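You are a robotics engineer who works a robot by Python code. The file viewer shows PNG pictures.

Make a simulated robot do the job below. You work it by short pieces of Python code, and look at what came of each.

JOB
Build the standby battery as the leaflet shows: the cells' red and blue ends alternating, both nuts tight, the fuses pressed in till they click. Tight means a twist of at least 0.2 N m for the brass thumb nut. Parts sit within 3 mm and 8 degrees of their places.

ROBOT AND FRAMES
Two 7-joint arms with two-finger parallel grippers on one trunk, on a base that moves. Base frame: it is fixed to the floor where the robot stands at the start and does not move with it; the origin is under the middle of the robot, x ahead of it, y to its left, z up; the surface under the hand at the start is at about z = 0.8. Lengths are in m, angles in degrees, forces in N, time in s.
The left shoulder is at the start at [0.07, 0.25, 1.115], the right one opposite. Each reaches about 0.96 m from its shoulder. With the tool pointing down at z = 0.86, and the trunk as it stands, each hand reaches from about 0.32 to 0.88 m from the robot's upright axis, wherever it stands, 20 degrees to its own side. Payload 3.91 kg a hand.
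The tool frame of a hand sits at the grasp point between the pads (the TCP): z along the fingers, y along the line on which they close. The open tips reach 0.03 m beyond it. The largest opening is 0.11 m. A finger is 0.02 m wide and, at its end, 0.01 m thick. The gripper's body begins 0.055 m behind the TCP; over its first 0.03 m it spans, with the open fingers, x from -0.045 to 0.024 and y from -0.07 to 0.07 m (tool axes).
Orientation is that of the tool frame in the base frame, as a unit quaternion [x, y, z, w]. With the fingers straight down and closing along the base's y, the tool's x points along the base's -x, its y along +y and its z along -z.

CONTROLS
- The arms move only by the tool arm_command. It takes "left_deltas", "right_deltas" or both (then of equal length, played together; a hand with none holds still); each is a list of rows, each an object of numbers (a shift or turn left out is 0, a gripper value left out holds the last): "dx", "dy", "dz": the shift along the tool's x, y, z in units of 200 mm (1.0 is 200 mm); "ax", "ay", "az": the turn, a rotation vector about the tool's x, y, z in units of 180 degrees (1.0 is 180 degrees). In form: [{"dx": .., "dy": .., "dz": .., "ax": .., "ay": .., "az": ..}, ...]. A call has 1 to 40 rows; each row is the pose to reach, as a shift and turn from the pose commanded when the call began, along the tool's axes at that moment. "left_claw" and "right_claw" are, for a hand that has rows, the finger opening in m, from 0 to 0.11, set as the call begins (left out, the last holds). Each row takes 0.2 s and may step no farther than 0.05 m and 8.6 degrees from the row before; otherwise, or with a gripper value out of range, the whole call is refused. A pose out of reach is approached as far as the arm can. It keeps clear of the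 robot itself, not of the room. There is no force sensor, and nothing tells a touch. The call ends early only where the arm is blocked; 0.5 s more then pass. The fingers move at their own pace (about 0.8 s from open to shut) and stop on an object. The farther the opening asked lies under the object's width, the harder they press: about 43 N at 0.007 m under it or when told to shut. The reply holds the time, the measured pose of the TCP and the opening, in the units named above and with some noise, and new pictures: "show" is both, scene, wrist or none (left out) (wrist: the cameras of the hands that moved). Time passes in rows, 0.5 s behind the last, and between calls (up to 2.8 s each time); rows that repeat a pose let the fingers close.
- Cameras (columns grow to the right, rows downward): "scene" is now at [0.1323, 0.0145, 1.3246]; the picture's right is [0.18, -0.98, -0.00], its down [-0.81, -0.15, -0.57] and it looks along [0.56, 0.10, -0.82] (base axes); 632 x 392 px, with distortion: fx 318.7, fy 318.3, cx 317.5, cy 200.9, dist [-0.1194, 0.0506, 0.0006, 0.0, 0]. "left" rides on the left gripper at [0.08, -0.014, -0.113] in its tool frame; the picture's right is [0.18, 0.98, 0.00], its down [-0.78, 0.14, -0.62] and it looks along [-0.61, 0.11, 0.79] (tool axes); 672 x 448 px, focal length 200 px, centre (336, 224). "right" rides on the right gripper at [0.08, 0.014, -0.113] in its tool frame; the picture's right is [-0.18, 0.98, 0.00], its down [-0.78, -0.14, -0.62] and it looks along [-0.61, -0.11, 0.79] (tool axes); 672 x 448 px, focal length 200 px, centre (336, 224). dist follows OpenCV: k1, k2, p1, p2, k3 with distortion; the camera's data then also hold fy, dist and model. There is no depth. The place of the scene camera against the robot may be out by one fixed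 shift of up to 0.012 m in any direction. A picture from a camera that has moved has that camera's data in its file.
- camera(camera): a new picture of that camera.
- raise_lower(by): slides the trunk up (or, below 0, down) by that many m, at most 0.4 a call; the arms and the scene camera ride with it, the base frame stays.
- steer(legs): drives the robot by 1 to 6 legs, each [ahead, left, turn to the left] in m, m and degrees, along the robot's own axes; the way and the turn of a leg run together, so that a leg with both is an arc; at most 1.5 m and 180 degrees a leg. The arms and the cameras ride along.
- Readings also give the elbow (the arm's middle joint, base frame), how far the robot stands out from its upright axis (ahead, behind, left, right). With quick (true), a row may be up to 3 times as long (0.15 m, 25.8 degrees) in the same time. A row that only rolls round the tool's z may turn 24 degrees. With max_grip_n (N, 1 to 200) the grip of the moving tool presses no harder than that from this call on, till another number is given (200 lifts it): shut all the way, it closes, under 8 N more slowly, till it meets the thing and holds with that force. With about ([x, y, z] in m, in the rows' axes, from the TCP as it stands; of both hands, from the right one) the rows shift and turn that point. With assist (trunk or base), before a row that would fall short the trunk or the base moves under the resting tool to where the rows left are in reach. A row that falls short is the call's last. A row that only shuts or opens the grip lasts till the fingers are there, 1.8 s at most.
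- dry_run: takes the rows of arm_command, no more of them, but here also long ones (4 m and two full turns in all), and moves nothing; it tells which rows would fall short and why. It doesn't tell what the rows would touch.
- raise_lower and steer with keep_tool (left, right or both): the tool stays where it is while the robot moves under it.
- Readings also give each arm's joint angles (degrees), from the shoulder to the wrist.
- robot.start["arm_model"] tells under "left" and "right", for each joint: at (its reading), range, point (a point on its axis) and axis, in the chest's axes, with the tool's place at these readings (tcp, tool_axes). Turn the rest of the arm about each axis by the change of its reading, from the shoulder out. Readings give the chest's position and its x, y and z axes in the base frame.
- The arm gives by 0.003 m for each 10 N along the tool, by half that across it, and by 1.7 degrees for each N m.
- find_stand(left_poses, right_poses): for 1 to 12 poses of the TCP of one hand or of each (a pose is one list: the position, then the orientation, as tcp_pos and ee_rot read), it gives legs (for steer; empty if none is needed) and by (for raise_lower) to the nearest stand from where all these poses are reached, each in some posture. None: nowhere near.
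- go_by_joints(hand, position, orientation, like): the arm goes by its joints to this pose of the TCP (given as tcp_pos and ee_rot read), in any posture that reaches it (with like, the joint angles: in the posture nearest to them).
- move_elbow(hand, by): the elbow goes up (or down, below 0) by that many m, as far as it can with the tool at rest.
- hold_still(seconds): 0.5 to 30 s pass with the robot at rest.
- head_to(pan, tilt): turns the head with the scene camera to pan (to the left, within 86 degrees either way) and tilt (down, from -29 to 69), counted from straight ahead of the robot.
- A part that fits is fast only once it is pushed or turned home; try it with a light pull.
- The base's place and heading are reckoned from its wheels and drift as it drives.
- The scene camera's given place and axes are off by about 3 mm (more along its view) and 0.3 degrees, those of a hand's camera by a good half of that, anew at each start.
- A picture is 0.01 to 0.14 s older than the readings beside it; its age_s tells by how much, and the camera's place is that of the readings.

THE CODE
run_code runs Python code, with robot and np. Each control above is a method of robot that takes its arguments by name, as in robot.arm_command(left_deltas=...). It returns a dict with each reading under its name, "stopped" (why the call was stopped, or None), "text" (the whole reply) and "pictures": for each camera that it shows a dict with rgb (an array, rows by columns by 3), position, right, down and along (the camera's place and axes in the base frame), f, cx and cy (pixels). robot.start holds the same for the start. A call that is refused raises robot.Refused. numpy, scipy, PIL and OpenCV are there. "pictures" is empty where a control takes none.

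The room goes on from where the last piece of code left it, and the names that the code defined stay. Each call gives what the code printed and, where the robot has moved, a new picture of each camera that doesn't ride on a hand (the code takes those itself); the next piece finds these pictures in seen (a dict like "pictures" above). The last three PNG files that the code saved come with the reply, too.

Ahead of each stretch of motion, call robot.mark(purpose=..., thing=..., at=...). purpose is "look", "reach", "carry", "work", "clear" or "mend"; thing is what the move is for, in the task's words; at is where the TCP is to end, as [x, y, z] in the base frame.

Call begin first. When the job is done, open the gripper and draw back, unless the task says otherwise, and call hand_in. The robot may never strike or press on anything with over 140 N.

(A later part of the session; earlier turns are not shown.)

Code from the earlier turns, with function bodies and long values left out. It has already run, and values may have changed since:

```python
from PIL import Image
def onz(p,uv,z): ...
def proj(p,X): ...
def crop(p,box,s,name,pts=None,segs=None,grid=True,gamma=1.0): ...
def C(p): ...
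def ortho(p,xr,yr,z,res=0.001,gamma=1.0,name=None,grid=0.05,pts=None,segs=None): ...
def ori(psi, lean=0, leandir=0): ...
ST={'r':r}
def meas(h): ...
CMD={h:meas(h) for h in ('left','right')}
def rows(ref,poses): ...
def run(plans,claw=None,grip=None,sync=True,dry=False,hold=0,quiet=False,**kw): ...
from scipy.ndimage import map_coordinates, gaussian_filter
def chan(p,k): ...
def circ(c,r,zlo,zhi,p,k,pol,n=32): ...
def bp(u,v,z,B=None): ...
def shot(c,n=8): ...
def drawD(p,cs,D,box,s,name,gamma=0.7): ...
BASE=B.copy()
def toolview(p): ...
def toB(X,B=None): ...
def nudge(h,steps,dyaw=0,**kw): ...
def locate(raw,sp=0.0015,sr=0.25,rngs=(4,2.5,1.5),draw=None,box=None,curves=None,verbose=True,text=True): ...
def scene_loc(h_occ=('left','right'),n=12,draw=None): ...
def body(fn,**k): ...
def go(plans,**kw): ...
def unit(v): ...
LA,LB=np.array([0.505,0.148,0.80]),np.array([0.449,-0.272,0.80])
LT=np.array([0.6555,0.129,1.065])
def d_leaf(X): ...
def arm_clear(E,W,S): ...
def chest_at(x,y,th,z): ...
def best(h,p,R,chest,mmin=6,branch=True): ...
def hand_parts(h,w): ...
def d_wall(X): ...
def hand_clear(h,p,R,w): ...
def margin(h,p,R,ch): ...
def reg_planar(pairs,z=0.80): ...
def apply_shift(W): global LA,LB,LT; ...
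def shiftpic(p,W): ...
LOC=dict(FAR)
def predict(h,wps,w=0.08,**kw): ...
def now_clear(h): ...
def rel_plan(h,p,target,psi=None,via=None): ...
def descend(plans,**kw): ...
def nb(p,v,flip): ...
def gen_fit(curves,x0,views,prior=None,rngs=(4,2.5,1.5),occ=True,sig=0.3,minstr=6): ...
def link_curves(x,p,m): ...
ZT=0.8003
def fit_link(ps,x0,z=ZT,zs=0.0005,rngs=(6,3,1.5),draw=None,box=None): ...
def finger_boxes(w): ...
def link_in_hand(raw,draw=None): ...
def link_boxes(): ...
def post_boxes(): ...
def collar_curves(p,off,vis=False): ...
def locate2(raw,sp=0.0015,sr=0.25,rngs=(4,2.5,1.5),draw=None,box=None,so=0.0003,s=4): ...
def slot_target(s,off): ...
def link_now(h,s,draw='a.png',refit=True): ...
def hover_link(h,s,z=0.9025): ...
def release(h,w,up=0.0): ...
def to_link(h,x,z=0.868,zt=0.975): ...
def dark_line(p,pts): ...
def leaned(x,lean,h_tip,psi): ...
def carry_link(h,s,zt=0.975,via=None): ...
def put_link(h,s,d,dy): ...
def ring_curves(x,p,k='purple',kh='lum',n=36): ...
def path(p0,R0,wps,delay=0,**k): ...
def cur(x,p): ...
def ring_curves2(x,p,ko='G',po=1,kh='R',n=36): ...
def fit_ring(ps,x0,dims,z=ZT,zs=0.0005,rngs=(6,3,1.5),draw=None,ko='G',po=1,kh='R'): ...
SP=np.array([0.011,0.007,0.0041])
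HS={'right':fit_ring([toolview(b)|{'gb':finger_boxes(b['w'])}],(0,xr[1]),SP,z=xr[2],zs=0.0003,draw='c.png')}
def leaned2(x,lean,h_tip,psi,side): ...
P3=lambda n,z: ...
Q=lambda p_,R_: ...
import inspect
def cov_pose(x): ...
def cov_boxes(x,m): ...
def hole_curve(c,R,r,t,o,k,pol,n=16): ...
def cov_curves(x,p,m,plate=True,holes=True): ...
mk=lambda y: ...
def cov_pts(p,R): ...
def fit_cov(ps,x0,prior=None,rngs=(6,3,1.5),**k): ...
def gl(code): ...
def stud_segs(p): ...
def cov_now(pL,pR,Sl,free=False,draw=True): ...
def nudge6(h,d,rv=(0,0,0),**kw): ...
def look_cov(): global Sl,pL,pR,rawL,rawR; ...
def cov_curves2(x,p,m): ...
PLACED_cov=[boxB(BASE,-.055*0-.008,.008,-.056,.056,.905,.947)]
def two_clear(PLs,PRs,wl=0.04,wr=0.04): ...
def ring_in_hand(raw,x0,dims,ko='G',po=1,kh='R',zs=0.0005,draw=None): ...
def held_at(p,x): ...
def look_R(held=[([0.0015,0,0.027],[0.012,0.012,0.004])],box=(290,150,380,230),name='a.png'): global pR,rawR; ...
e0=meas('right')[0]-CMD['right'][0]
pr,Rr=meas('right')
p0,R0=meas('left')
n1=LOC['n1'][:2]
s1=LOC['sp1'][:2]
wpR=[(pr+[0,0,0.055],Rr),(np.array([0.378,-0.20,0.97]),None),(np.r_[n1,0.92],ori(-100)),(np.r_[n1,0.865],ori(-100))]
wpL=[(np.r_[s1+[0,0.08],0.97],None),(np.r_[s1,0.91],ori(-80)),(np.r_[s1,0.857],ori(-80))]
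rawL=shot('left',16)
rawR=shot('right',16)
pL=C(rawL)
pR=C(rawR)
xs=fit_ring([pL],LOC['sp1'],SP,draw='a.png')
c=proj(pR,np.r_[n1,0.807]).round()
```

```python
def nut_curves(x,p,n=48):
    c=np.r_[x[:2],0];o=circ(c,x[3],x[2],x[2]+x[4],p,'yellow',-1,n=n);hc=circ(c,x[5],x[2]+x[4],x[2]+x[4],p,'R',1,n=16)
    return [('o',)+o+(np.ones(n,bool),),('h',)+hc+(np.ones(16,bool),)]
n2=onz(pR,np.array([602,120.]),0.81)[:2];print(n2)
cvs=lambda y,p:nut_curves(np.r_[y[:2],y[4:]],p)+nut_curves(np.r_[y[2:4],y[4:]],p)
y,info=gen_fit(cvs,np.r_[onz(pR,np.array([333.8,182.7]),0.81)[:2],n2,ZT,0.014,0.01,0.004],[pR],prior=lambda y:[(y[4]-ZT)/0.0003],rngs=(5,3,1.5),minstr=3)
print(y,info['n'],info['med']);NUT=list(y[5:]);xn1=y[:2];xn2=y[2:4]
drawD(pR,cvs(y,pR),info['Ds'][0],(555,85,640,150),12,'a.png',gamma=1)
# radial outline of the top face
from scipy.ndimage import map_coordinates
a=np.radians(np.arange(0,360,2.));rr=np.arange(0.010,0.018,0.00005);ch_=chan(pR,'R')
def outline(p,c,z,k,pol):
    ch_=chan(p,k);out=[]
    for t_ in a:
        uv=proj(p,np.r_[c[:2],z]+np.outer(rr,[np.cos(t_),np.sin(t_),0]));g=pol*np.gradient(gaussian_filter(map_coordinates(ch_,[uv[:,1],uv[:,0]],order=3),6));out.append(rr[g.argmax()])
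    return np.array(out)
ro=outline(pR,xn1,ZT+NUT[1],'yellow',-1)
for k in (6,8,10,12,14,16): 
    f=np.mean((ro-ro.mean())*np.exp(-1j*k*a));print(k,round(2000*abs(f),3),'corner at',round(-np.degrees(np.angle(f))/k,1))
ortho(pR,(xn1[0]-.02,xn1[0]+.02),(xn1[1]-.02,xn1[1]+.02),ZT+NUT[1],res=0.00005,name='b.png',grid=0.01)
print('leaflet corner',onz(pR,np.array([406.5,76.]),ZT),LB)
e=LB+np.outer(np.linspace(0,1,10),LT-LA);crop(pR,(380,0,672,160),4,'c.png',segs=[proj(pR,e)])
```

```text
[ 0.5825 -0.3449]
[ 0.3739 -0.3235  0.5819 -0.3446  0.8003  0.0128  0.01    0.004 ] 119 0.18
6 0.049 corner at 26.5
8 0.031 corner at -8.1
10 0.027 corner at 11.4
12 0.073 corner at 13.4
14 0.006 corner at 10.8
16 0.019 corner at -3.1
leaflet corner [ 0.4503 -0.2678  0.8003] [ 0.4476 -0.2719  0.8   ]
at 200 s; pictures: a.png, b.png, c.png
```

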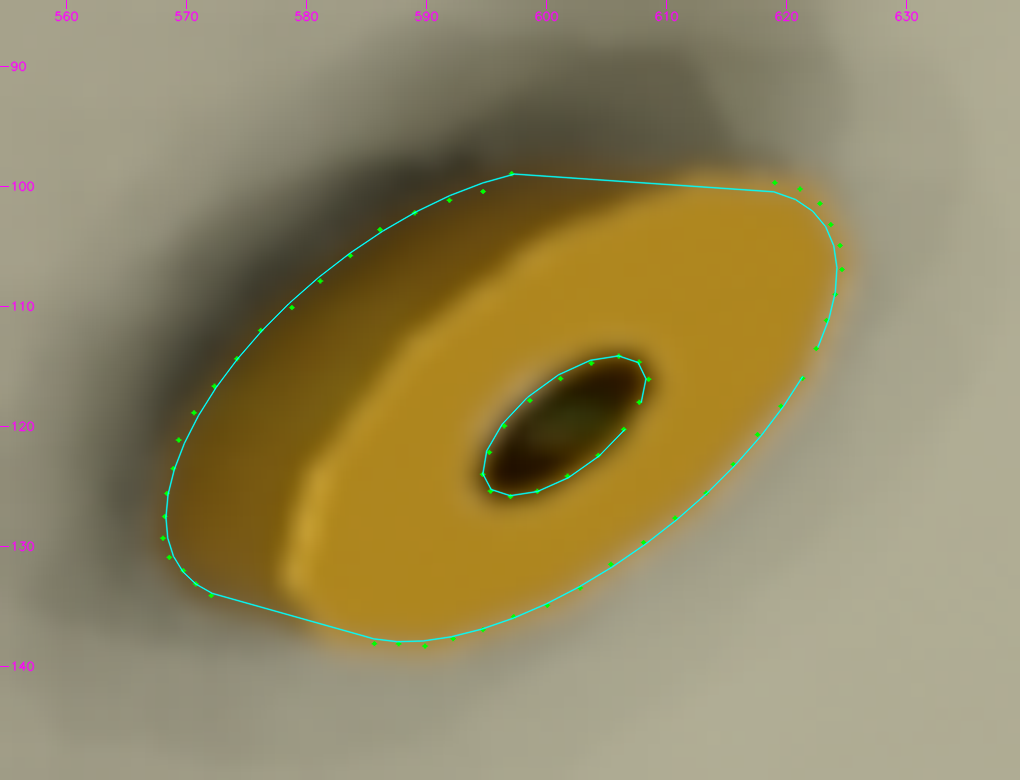

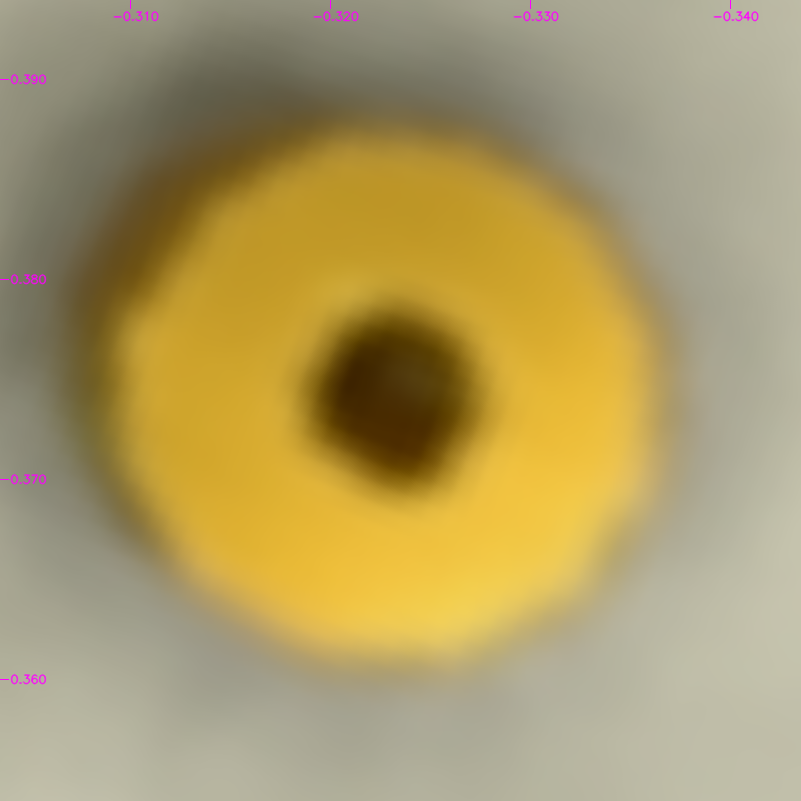

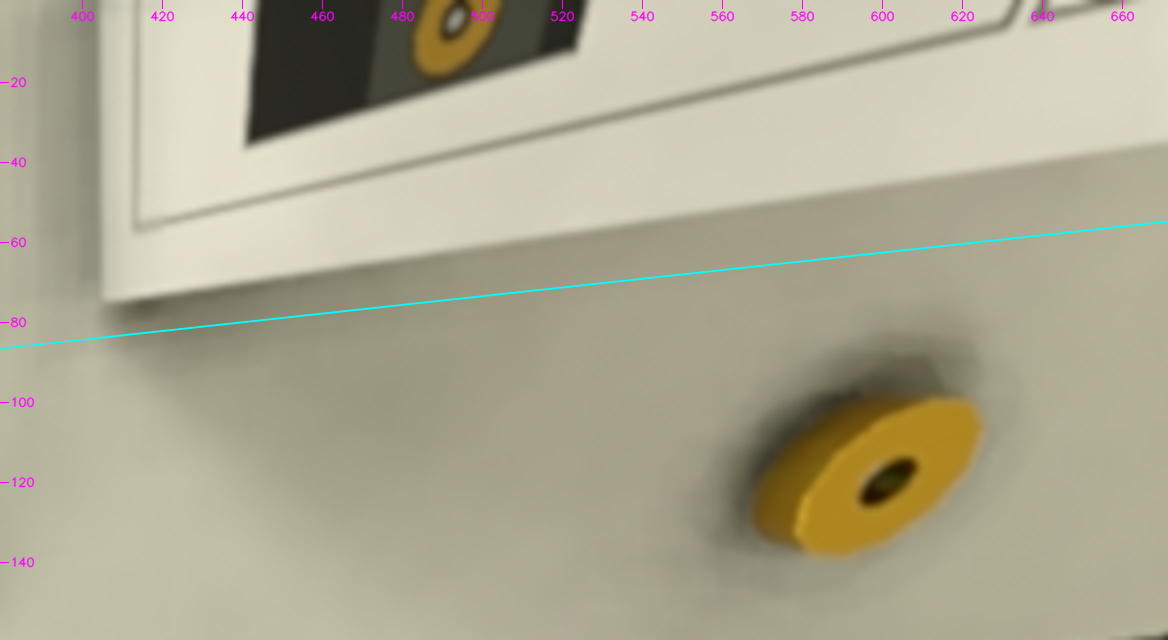

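```python
pRn=pR;LOC['n2'][:2]=xn2;LOC['n1'][:2]=xn1
r=descend({'left':rel_plan('left',pL,np.r_[xs[:2],xs[2]+0.0315],via=0.3),'right':rel_plan('right',pR,np.r_[xn1,ZT+0.032],-92,via=0.3)},step=0.012)
rawL=shot('left',12);rawR=shot('right',12)
def nut_in_hand(raw,x0,zs=0.0005,draw=None,rngs=(2.5,1.5)):
    tv=toolview(raw)|{'gb':finger_boxes(raw['w'])};x0=np.array(x0,float)
    cv=lambda x,p:nut_curves(np.r_[x,NUT],p)
    x,info=gen_fit(cv,x0,[tv],prior=lambda x:(x-x0)/[2e-3,2e-3,zs],rngs=rngs,minstr=3);print('nut in hand',np.round(x*1000,2),info['n'],info['med'])
    if draw: drawD(tv,cv(x,tv),info['Ds'][0],(295,160,375,230),12,draw,gamma=.8)
    return x
xh=ring_in_hand(rawL,np.array([0,0,-0.0315]),SP,draw='a.png');xn=nut_in_hand(rawR,[0,0,-0.032],draw='b.png',rngs=(4,2.5,1.5))
```

```text
left [0.2907, 0.0444, 0.8323] yaw -80.02 z [-0.0031  0.0026 -1.    ] w 0.0398 q [44.7, 14.5, -106.8, 106.3, 39.1, -80.6, 21.6] elb [0.3498, 0.4025, 1.0995]
right [0.3744, -0.3249, 0.8316] yaw -91.62 z [-0.0028  0.0029 -1.    ] w 0.0456 q [65.4, 66.2, -124.5, 110.0, -129.3, 43.8, -22.4] elb [0.258, -0.5409, 1.2983]
t 201.9 base [0.0179, 0.059, 1.6] chest [0.0206, 0.0592, 1.3829]
  err mm [-1.03  4.78 -1.25] deg [ 0.15  0.18 -0.02] 5 rows
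  err mm [-0.81 -0.94 -1.32] deg [0.16 0.16 0.35] 5 rows
["left joints allow a turn about the tool's z of: [230.0, -220.0]", "right joints allow a turn about the tool's z of: [210.0, -160.0]"]
in hand [ -0.47  -1.29 -31.73] 51 0.13
nut in hand [ -0.95  -0.58 -31.05] 51 0.23
at 202 s; pictures: scene, a.png, b.png
```

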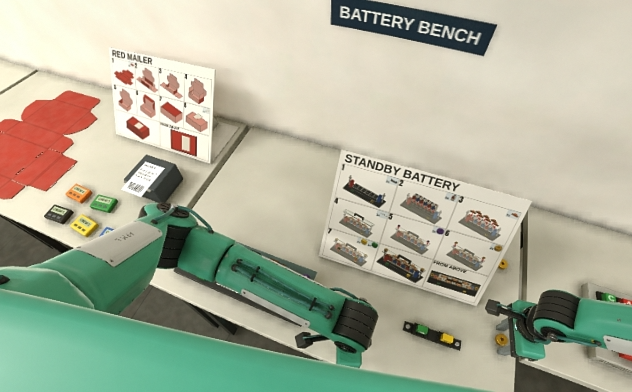

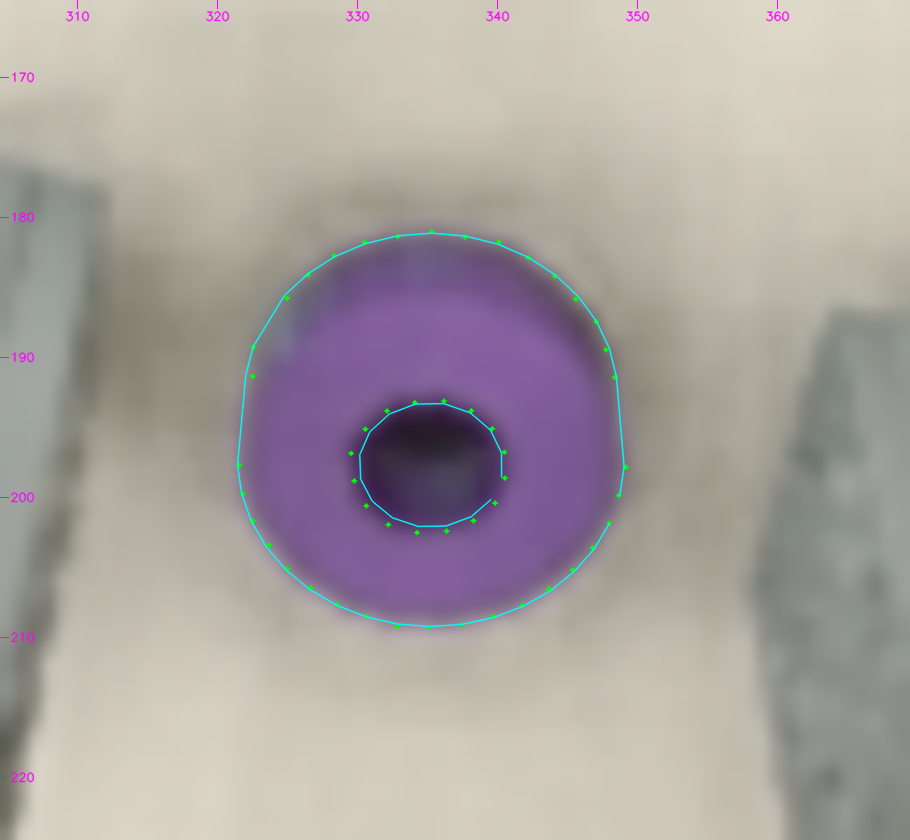

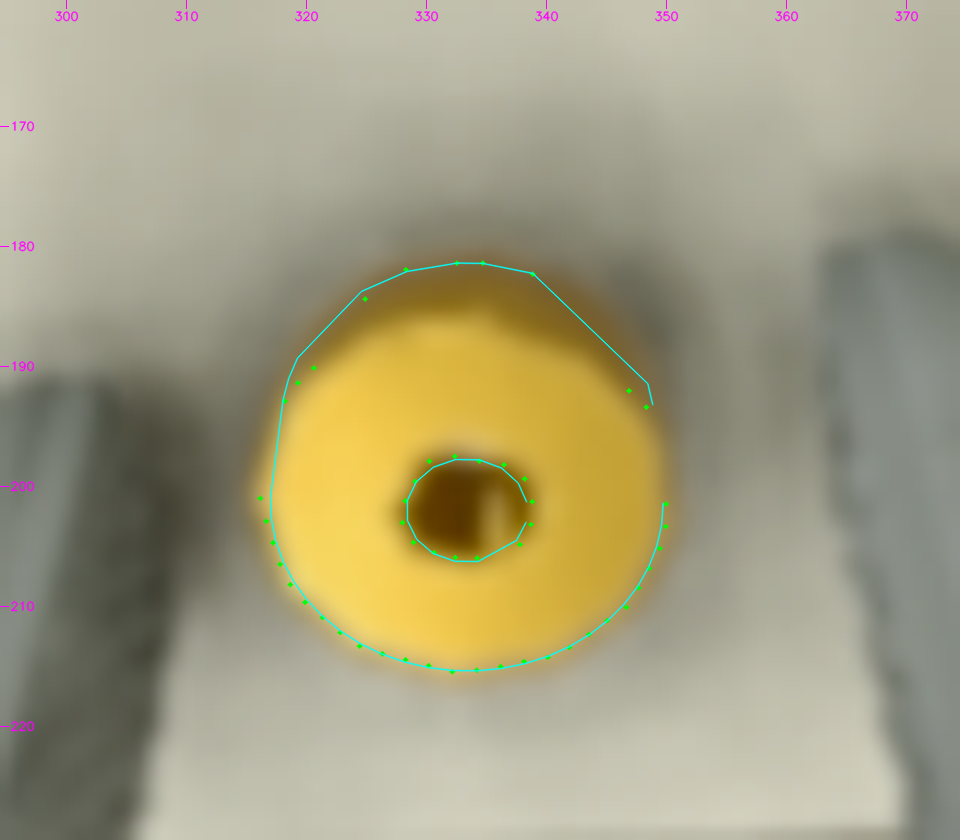

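```python
pc,Rc_=CMD['right']
r=run({'left':[],'right':[(pc+Rc_.apply([-0.0006,-0.0005,0]),Rc_)]},claw={'left':0.016,'right':0.021},sync=False,hold=2)
rawL=shot('left',16);rawR=shot('right',16)
HS['left']=ring_in_hand(rawL,np.array([0,-0.001,-0.0315]),SP,draw='a.png',zs=0.0002);HN=nut_in_hand(rawR,[0,0,-0.0315],draw='b.png',zs=0.0002)
print(ST['r']['left_width'],ST['r']['right_width'])
pr,Rr=meas('right');p0,R0=meas('left')
tL=bp(0,0.168,0.9625);tR=bp(0,-0.168,0.9625)
wpL=[(p0+[0,0,0.04],R0),(np.array([0.30,0.13,0.99]),None),(tL+[-0.04,-0.03,0.04],None),(tL+[0,0,0.025],ori(BASE[2]-90)),(tL,ori(BASE[2]-90))]
wpR=[(pr+[0,0,0.04],Rr),(np.array([0.372,-0.25,0.96]),ori(-80)),(tR+[-0.003,-0.05,0.035],ori(18)),(tR+[0,0,0.02],ori(25)),(tR,ori(25))]
print(two_clear(path(p0,R0,wpL,step=0.045),path(pr,Rr,wpR,step=0.045,astep=8,delay=0)))
predict('right',wpR,0.026,step=0.045,astep=8);predict('left',wpL,0.02,step=0.045)
run({'left':dict(wps=wpL,step=0.045),'right':dict(wps=wpR,step=0.045,astep=8)},dry=True);
```

```text
left [0.2912, 0.0438, 0.8331] yaw -80.02 z [-0.0046  0.0039 -1.    ] w 0.0207 q [44.8, 14.5, -106.7, 106.3, 39.4, -80.7, 21.5] elb [0.3498, 0.4025, 1.0995]
right [0.3741, -0.3244, 0.8309] yaw -91.78 z [-0.0098  0.0044 -0.9999] w 0.025 q [65.4, 66.4, -124.5, 109.9, -128.9, 43.6, -22.8] elb [0.2581, -0.543, 1.2986]
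t 202.8 base [0.0179, 0.059, 1.6] chest [0.0204, 0.0592, 1.3828]
  err mm [-0.53  4.18 -0.45] deg [ 0.22  0.26 -0.02] 3 rows
  err mm [-0.59  0.15 -2.02] deg [0.25 0.56 0.19] 3 rows
["left joints allow a turn about the tool's z of: [230.0, -220.0]", "right joints allow a turn about the tool's z of: [210.0, -160.0]"]
in hand [ -0.14  -0.83 -31.55] 42 0.31
nut in hand [ -0.4   -0.78 -31.38] 47 0.19
0.0207 0.025
[230, 226, 221, 214, 219, 229, 244, 263, 284, 309, 336, 354, 365, 354, 324, 296, 262, 232, 231]
[ 0.374 -0.324  0.855] [  68.   68. -124.  113. -127.   46.  -25.] 0 [ 0.25 -0.55  1.31] arm 138 hand (71, 382)
[ 0.374 -0.306  0.893] [  72.   70. -124.  119. -126.   51.  -26.] 0 [ 0.24 -0.56  1.32] arm 154 hand (79, 385)
[ 0.373 -0.278  0.927] [  75.   70. -123.  124. -126.   57.  -27.] 0 [ 0.25 -0.55  1.33] arm 171 hand (93, 390)
[ 0.373 -0.245  0.954] [  77.   67. -122.  128. -125.   61.  -27.] 0 [ 0.27 -0.55  1.33] arm 188 hand (108, 395)
[ 0.374 -0.22   0.963] [  78.   63. -122.  130. -124.   63.  -30.] 0 [ 0.29 -0.53  1.33] arm 195 hand (114, 399)
[ 0.375 -0.192  0.966] [  78.   59. -122.  130. -124.   64.  -33.] 0 [ 0.32 -0.52  1.33] arm 199 hand (118, 403)
[ 0.377 -0.164  0.969] [  79.   54. -121.  130. -124.   65.  -36.] 0 [ 0.35 -0.49  1.32] arm 202 hand (122, 409)
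[ 0.378 -0.135  0.972] [  79.   49. -121.  130. -123.   66.  -40.] 0 [ 0.37 -0.47  1.32] arm 206 hand (127, 415)
[ 0.38  -0.107  0.975] [  80.   43. -121.  129. -121.   67.  -44.] 0 [ 0.4  -0.44  1.32] arm 209 hand (132, 423)
[ 0.381 -0.079  0.978] [  80.   38. -120.  128. -120.   67.  -48.] 0 [ 0.42 -0.42  1.32] arm 213 hand (137, 426)
[ 0.383 -0.051  0.981] [  81.   33. -120.  126. -118.   68.  -53.] 0 [ 0.44 -0.39  1.32] arm 215 hand (143, 429)
[ 0.384 -0.023  0.984] [  82.   29. -119.  124. -116.   68.  -58.] 0 [ 0.45 -0.36  1.32] arm 217 hand (149, 432)
[0.385 0.006 0.987] [  82.   24. -119.  122. -114.   68.  -64.] 0 [ 0.46 -0.33  1.32] arm 220 hand (155, 436)
[0.387 0.034 0.99 ] [  83.   19. -118.  120. -112.   68.  -70.] 0 [ 0.47 -0.3   1.33] arm 222 hand (157, 439)
[0.388 0.062 0.993] [  83.   15. -117.  117. -110.   68.  -77.] 0 [ 0.48 -0.27  1.33] arm 225 hand (158, 442)
[0.39  0.09  0.995] [  84.   11. -116.  114. -108.   68.  -84.] 0 [ 0.49 -0.24  1.33] arm 228 hand (159, 445)
[0.392 0.125 0.992] [  83.    6. -116.  110. -106.   68.  -91.] 0 [ 0.49 -0.2   1.33] arm 227 hand (158, 449)
[0.394 0.155 0.978] [  82.    2. -116.  104. -106.   67.  -96.] 0 [ 0.49 -0.17  1.32] arm 220 hand (152, 451)
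[0.394 0.156 0.962] [  80.    1. -117.  103. -107.   66.  -96.] 0 [ 0.49 -0.17  1.31] arm 212 hand (144, 451)
[0.291 0.044 0.857] [  46.   15. -106.  109.   41.  -83.   22.] 0 [0.36 0.4  1.11] arm 244 hand (174, 523)
[0.293 0.061 0.896] [  49.   18. -104.  116.   44.  -86.   22.] 0 [0.37 0.42 1.13] arm 264 hand (189, 525)
[0.296 0.087 0.931] [  52.   22. -103.  122.   46.  -88.   21.] 0 [0.37 0.45 1.15] arm 281 hand (204, 527)
[0.298 0.113 0.966] [  55.   26. -102.  128.   49.  -90.   20.] 0 [0.38 0.47 1.17] arm 298 hand (222, 528)
[0.307 0.148 0.988] [  58.   32. -101.  133.   52.  -89.   16.] 0 [0.37 0.51 1.2 ] arm 308 hand (231, 527)
[0.32  0.19  0.992] [  60.   39. -101.  134.   53.  -86.   10.] 0 [0.35 0.56 1.22] arm 304 hand (226, 521)
[0.334 0.231 0.994] [  62.   47. -101.  135.   54.  -83.    2.] 0 [0.32 0.6  1.24] arm 302 hand (226, 514)
[0.348 0.272 0.995] [  63.   54. -101.  134.   55.  -79.   -7.] 0 [0.29 0.63 1.27] arm 306 hand (234, 508)
[0.361 0.313 0.997] [  65.   61. -101.  133.   58.  -76.  -16.] 0 [0.26 0.65 1.29] arm 315 hand (249, 502)
[0.375 0.354 0.999] [  66.   66. -101.  131.   60.  -73.  -25.] 0 [0.23 0.67 1.31] arm 328 hand (269, 495)
[0.389 0.396 1.   ] [  68.   71. -101.  128.   64.  -70.  -35.] 0 [0.2  0.69 1.32] arm 346 hand (293, 489)
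[0.403 0.437 1.002] [  69.   75. -100.  124.   67.  -68.  -45.] 0 [0.18 0.7  1.34] arm 367 hand (320, 483)
[0.428 0.471 0.996] [  69.   76. -100.  118.   70.  -66.  -53.] 0 [0.18 0.7  1.34] arm 378 hand (337, 465)
[0.45  0.487 0.978] [  69.   74. -100.  112.   72.  -64.  -58.] 0 [0.19 0.69 1.33] arm 376 hand (341, 447)
[0.45  0.487 0.962] [  67.   73. -101.  111.   71.  -63.  -58.] 0 [0.19 0.69 1.33] arm 371 hand (337, 446)
19 rows: every row is in reach
at 203 s; pictures: scene, a.png, b.png
```

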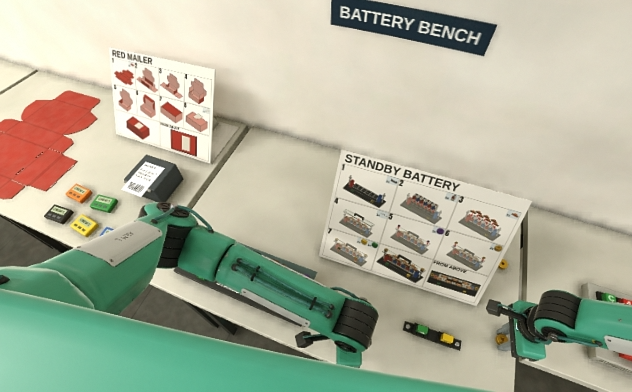

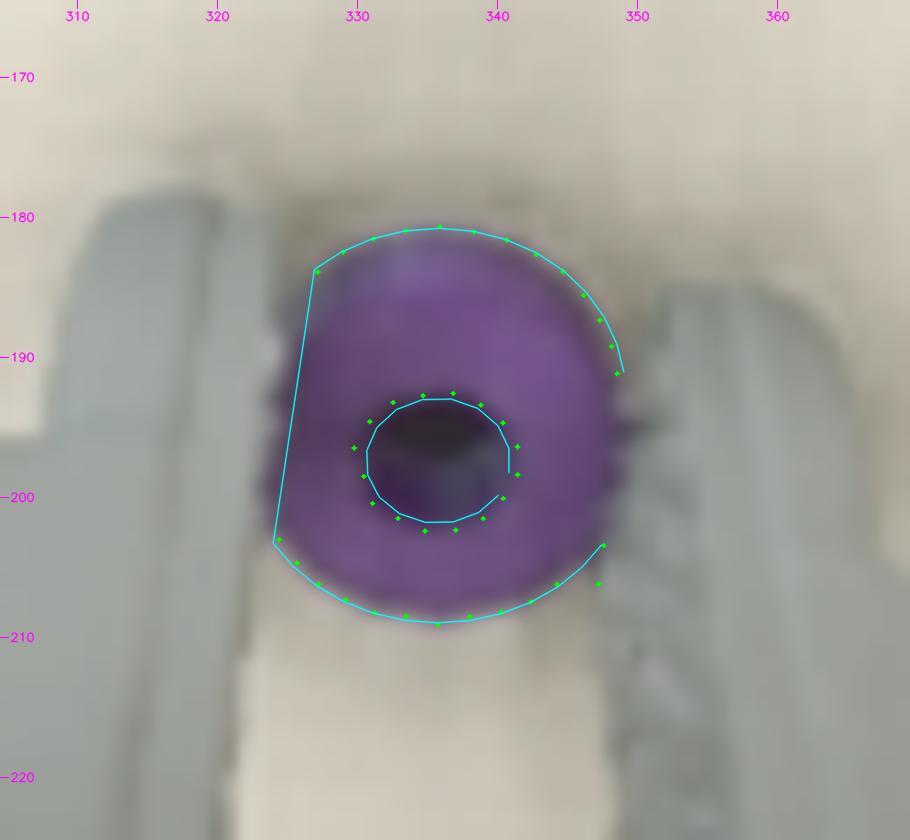

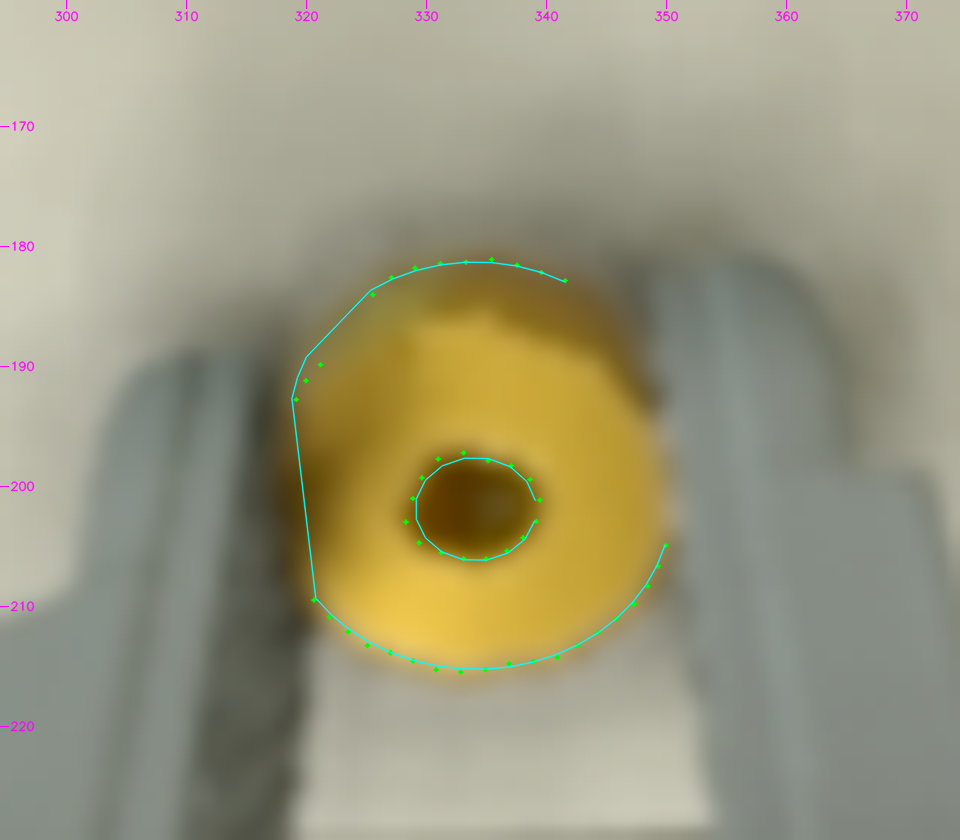

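```python
wpR=[(pr+[0,0,0.04],Rr),(np.array([0.372,-0.25,0.96]),ori(-60)),(np.array([0.38,-0.08,0.98]),ori(5)),(tR+[-0.003,-0.05,0.035],ori(72)),(tR+[0,0,0.02],ori(82)),(tR,ori(82))]
print(two_clear(path(p0,R0,wpL,step=0.04),path(pr,Rr,wpR,step=0.045,astep=8.3,delay=0)))
print(min(hand_clear('right',a_,b_,0.026)[0] for a_,b_ in path(pr,Rr,wpR,step=0.02,astep=4)))
robot.mark(purpose='carry',thing='spacer',at=[float(v) for v in bp(0,0.168,0.94)])
r=go({'left':dict(wps=wpL,step=0.04),'right':dict(wps=wpR,step=0.045,astep=8.3)})
def look_L(held=[([0.0,0,0.028],[0.012,0.012,0.004])],box=(290,150,380,230),name='a.png'):
    global rawL,pL
    rawL=shot('left',16);rawL['held']=held;rawL['occ']=PLACED_cov;pL=locate(rawL,text=True)
    crop(pL,box,10,name,segs=stud_segs(pL),gamma=0.8)
look_L();print(held_at(pL,HS['left']))
look_R(held=[([0,0,0.027],[0.014,0.014,0.005])],name='b.png');print(held_at(pR,HN))
crop(pL,(220,0,470,250),4,'c.png',gamma=0.8)
```

```text
[230, 227, 228, 227, 229, 245, 266, 289, 315, 344, 363, 380, 394, 405, 411, 405, 385, 366, 344, 322, 299, 268, 238, 237]
67
left [0.4482, 0.4864, 0.9622] yaw -99.41 z [-0.0015 -0.0013 -1.    ] w 0.0207 q [70.4, 73.2, -103.9, 112.5, 70.3, -62.5, -56.1] elb [0.1959, 0.6931, 1.331]
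right [0.3955, 0.1567, 0.9606] yaw 81.72 z [ 0.0117  0.0048 -0.9999] w 0.025 q [85.3, -1.1, -121.5, 104.3, -104.7, 61.1, -149.4] elb [0.4898, -0.1509, 1.3358]
t 208.7 base [0.0179, 0.059, 1.6] chest [0.0213, 0.0645, 1.3786]
  err mm [-1.67 -0.99 -0.3 ] deg [-0.07  0.09  0.2 ] 24 rows
  err mm [ 1.69  0.6  -1.9 ] deg [ 0.28 -0.67 -0.28] 24 rows
["left joints allow a turn about the tool's z of: [110.0, -230.0]", "right joints allow a turn about the tool's z of: [360.0, -20.0]"]
locate [ 0.6 -0.1 -1.8] [0.04 0.22 0.01] 53 med 0.17 text []
[-0.0012  0.1652  0.9282]
locate [ 0.5 -1.7 -2.2] [-0.24  0.31 -0.04] 41 med 0.21 text []
[ 0.0009 -0.1682  0.9289]
at 209 s; pictures: scene, a.png, b.png, c.png
```

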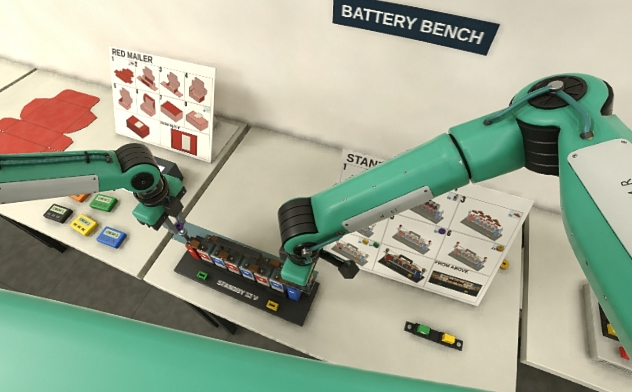

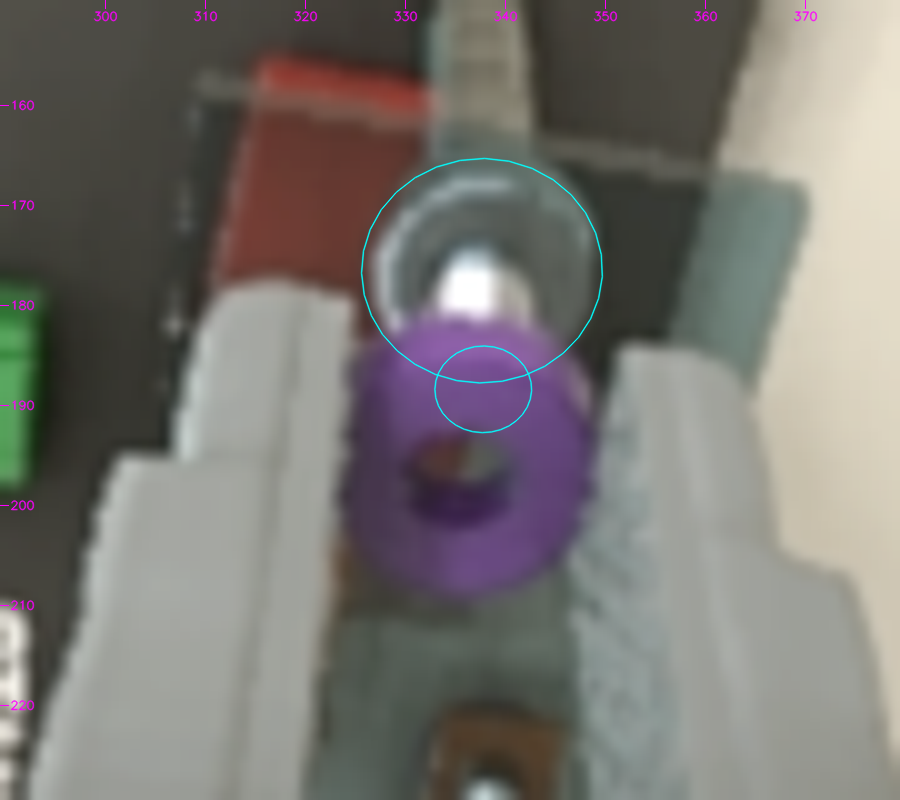

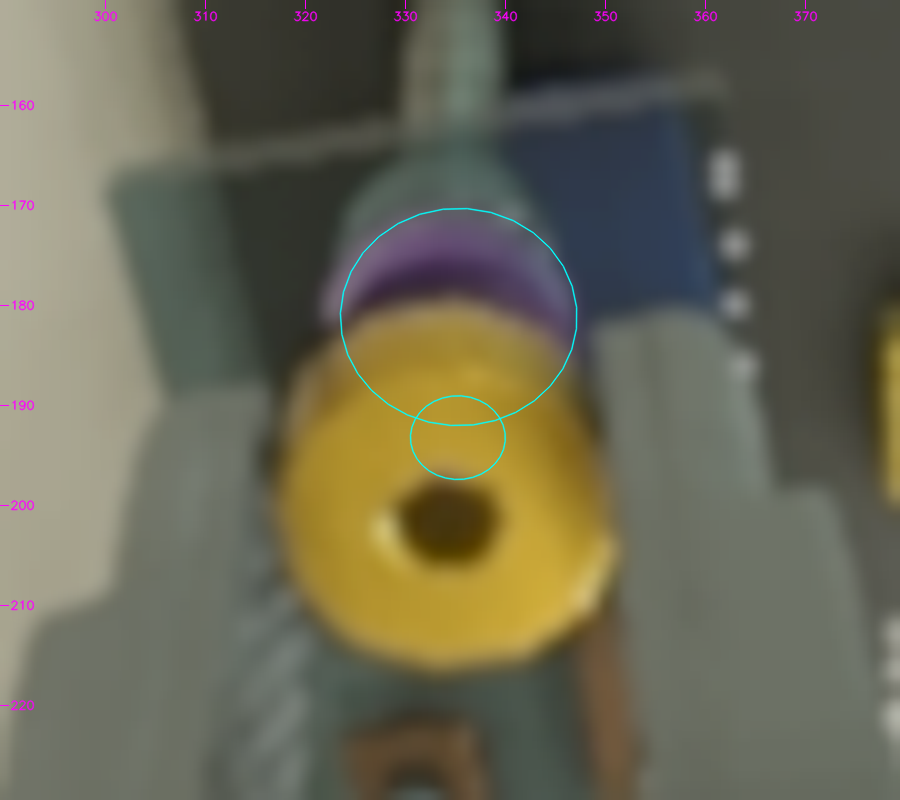

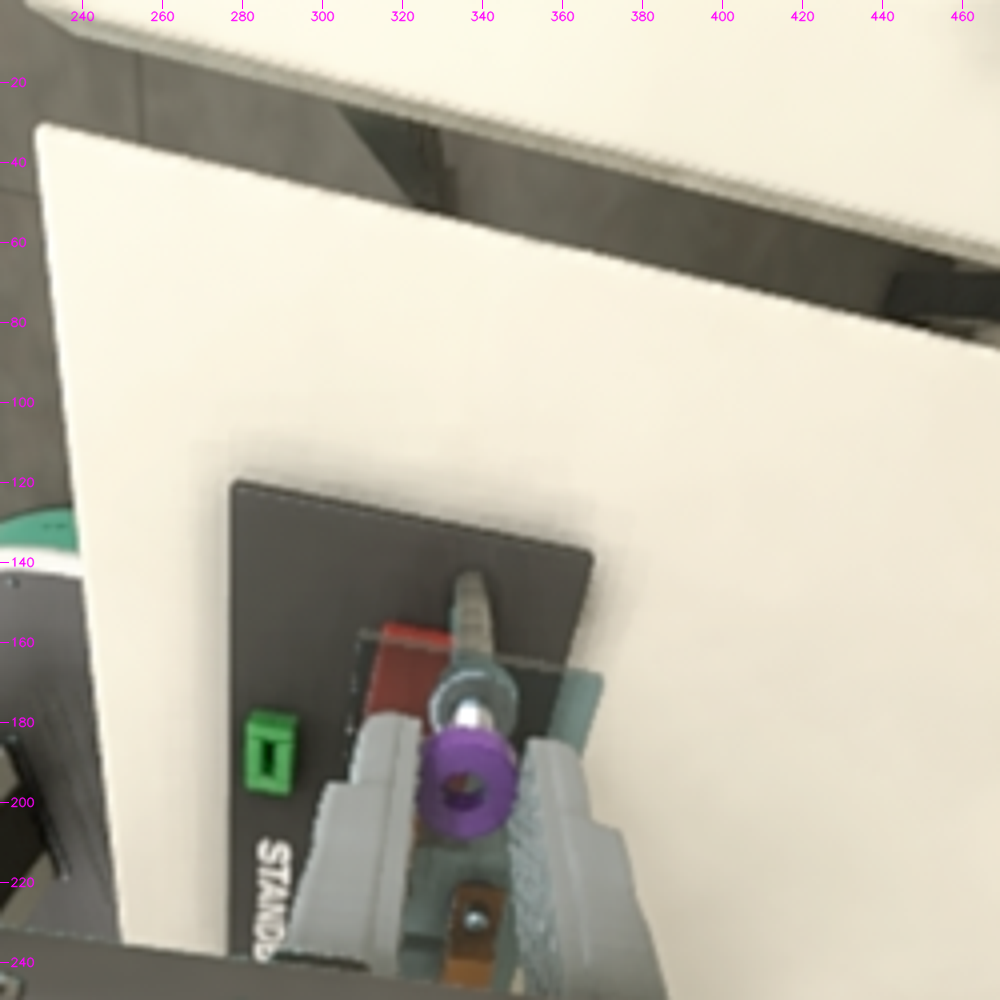

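```python
r=nudge('left',[(0.0011,0.0025,0)])
look_L();h_=held_at(pL,HS['left']);print(h_)
d=np.array([0,0.1678])-h_[:2]
if np.hypot(*d)<0.0015:
    e0=meas('left')[0]-CMD['left'][0]
    r=nudge('left',[(0.7*d[0],0.7*d[1],-0.001),(0.7*d[0],0.7*d[1],-0.009)],step=0.004)
    print('blocked',np.round((meas('left')[0]-CMD['left'][0]-e0)*1000,1))
    look_L(name='b.png');print(held_at(pL,HS['left']))
```

```text
left [0.4523, 0.4886, 0.961] yaw -99.24 z [ 0.  0. -1.] w 0.0207 q [70.5, 73.2, -103.9, 112.0, 70.7, -62.4, -56.6] elb [0.1959, 0.6931, 1.331]
t 209.2 base [0.0179, 0.0591, 1.6] chest [0.0214, 0.0648, 1.3786]
  err mm [ 0.93 -1.07 -1.5 ] deg [0.   0.   0.36] 1 rows
["left joints allow a turn about the tool's z of: [110.0, -230.0]"]
locate [-0.2 -0.2 -0.7] [0.   0.29 0.05] 51 med 0.11 text []
[0.0003 0.1679 0.9285]
left [0.4505, 0.4903, 0.9523] yaw -99.41 z [-0.0015 -0.0013 -1.    ] w 0.0207 q [69.6, 72.7, -104.1, 111.1, 70.3, -61.4, -56.7] elb [0.1986, 0.6915, 1.3292]
t 210.2 base [0.0179, 0.059, 1.6] chest [0.0214, 0.0646, 1.3786]
  err mm [-0.63  0.69 -1.2 ] deg [-0.07  0.09  0.2 ] 4 rows
["left joints allow a turn about the tool's z of: [110.0, -230.0]"]
blocked [-1.6  1.8  0.3]
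locate [-0.1 -0.4 -2.2] [-0.04  0.21  0.09] 49 med 0.13 text []
[0.0003 0.1689 0.9197]
at 210 s; pictures: scene, a.png, b.png
```

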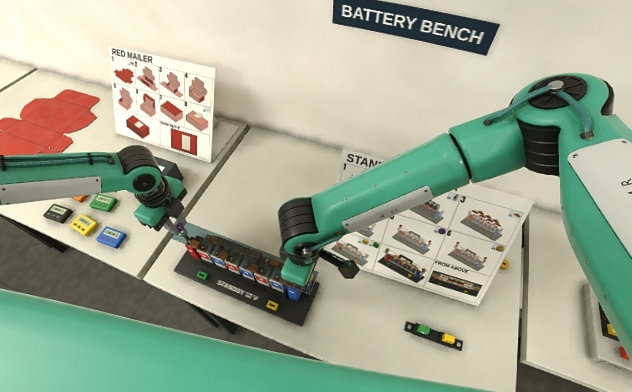

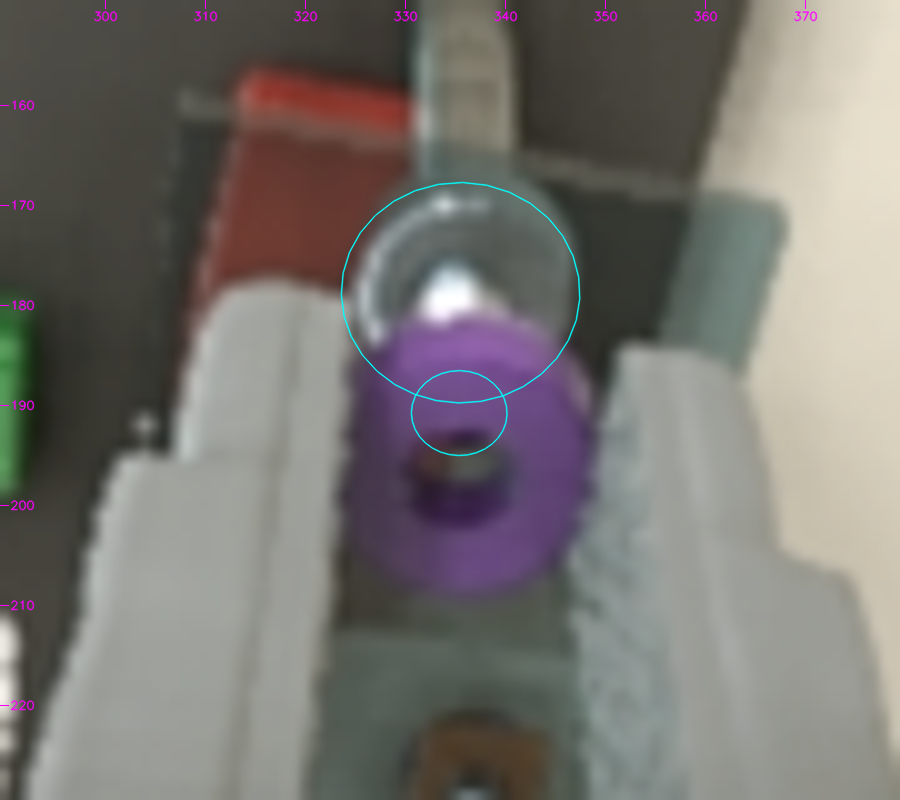

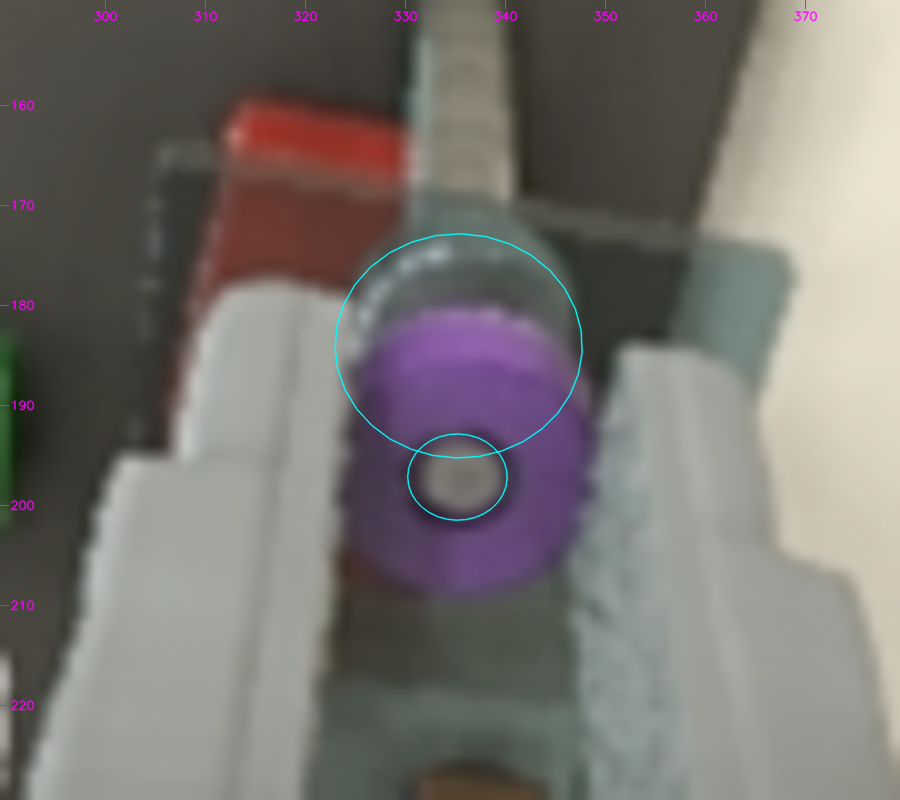

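```python
e0=meas('left')[0]-CMD['left'][0]
r=nudge('left',[(0,-0.0004,-0.0115)],step=0.005)
print('blocked',np.round((meas('left')[0]-CMD['left'][0]-e0)*1000,1))
look_L();print(held_at(pL,HS['left']))
robot.mark(purpose='clear',thing='spacer',at=[float(v) for v in CMD['left'][0]])
r=release('left',0.04)
look_L(held=[],name='b.png')
xs=fit_ring([pL],bp(0,.168,0),SP,z=0.907,zs=0.003,rngs=(3,1.5),draw=None,ko='purple',po=-1);print(toB(xs))
Sl=scene_loc(n=20);crop(Sl,(150,190,220,260),14,'c.png',segs=stud_segs(Sl))
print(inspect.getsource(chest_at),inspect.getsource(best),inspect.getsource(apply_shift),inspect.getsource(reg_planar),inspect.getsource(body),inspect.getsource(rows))
print(robot.start['arm_model']['right'])
```

```text
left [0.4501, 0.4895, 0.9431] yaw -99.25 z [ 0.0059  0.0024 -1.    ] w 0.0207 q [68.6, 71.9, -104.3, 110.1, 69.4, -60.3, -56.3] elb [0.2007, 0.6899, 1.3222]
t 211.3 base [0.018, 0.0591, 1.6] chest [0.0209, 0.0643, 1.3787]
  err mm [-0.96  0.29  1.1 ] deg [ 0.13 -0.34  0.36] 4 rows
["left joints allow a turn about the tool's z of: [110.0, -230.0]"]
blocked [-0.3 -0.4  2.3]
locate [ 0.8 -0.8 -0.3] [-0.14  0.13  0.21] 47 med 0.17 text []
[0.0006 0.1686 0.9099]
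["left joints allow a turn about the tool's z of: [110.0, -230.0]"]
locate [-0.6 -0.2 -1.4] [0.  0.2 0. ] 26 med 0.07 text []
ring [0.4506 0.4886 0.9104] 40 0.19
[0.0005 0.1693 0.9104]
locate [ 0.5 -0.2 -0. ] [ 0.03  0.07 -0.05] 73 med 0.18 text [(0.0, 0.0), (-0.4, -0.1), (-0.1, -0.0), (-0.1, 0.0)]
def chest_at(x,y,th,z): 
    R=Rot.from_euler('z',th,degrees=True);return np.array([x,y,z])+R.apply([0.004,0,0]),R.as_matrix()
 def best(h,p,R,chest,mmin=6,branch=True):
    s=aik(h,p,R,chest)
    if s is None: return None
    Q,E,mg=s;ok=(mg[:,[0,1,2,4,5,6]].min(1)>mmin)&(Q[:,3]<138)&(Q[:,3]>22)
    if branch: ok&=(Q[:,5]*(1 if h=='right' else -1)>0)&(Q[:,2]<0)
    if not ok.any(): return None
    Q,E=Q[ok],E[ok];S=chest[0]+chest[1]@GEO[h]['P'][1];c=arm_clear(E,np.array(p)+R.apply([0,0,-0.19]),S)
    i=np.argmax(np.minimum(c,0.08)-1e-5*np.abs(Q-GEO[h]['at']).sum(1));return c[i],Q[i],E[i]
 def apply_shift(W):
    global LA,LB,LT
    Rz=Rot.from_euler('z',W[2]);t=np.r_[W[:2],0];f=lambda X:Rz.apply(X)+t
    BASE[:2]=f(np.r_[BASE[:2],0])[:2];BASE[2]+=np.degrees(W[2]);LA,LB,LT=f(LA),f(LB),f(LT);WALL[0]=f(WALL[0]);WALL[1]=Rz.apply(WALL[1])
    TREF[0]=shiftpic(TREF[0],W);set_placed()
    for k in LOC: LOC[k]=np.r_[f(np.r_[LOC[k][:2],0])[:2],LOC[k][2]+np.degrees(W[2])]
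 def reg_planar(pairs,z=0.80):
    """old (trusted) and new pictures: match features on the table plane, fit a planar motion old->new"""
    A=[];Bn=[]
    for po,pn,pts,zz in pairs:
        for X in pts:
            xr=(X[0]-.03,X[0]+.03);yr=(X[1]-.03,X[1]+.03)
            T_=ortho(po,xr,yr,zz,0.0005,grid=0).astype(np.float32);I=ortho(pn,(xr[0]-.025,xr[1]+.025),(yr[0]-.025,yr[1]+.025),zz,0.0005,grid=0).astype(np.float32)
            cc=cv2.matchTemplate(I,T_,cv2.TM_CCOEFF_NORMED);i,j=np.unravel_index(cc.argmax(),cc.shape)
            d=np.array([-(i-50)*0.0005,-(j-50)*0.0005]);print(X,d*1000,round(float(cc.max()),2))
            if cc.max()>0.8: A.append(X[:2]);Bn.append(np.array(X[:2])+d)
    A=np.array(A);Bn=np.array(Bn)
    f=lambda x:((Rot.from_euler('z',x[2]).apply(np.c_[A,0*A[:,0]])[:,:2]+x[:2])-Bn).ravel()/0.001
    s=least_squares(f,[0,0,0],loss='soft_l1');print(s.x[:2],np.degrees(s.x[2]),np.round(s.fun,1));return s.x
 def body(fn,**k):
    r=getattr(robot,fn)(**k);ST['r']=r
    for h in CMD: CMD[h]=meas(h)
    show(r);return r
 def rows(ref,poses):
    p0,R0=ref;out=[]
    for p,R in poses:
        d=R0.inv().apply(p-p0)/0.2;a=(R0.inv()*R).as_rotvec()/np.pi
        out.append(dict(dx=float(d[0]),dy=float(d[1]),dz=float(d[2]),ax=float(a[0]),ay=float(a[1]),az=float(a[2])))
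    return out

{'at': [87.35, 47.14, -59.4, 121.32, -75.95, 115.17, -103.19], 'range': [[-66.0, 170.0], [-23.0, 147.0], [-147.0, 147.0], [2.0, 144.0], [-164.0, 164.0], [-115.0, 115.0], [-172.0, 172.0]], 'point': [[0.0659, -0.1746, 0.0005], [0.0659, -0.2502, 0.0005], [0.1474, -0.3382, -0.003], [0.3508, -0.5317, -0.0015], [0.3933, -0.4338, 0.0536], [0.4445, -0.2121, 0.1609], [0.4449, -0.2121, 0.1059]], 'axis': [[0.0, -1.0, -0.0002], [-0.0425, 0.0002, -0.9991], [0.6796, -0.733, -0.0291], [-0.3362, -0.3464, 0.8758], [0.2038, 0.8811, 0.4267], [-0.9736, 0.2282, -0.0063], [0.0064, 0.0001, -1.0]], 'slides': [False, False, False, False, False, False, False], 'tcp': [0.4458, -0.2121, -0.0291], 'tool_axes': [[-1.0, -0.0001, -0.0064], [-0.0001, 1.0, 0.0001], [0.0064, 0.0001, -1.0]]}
at 212 s; pictures: scene, a.png, b.png, c.png
```

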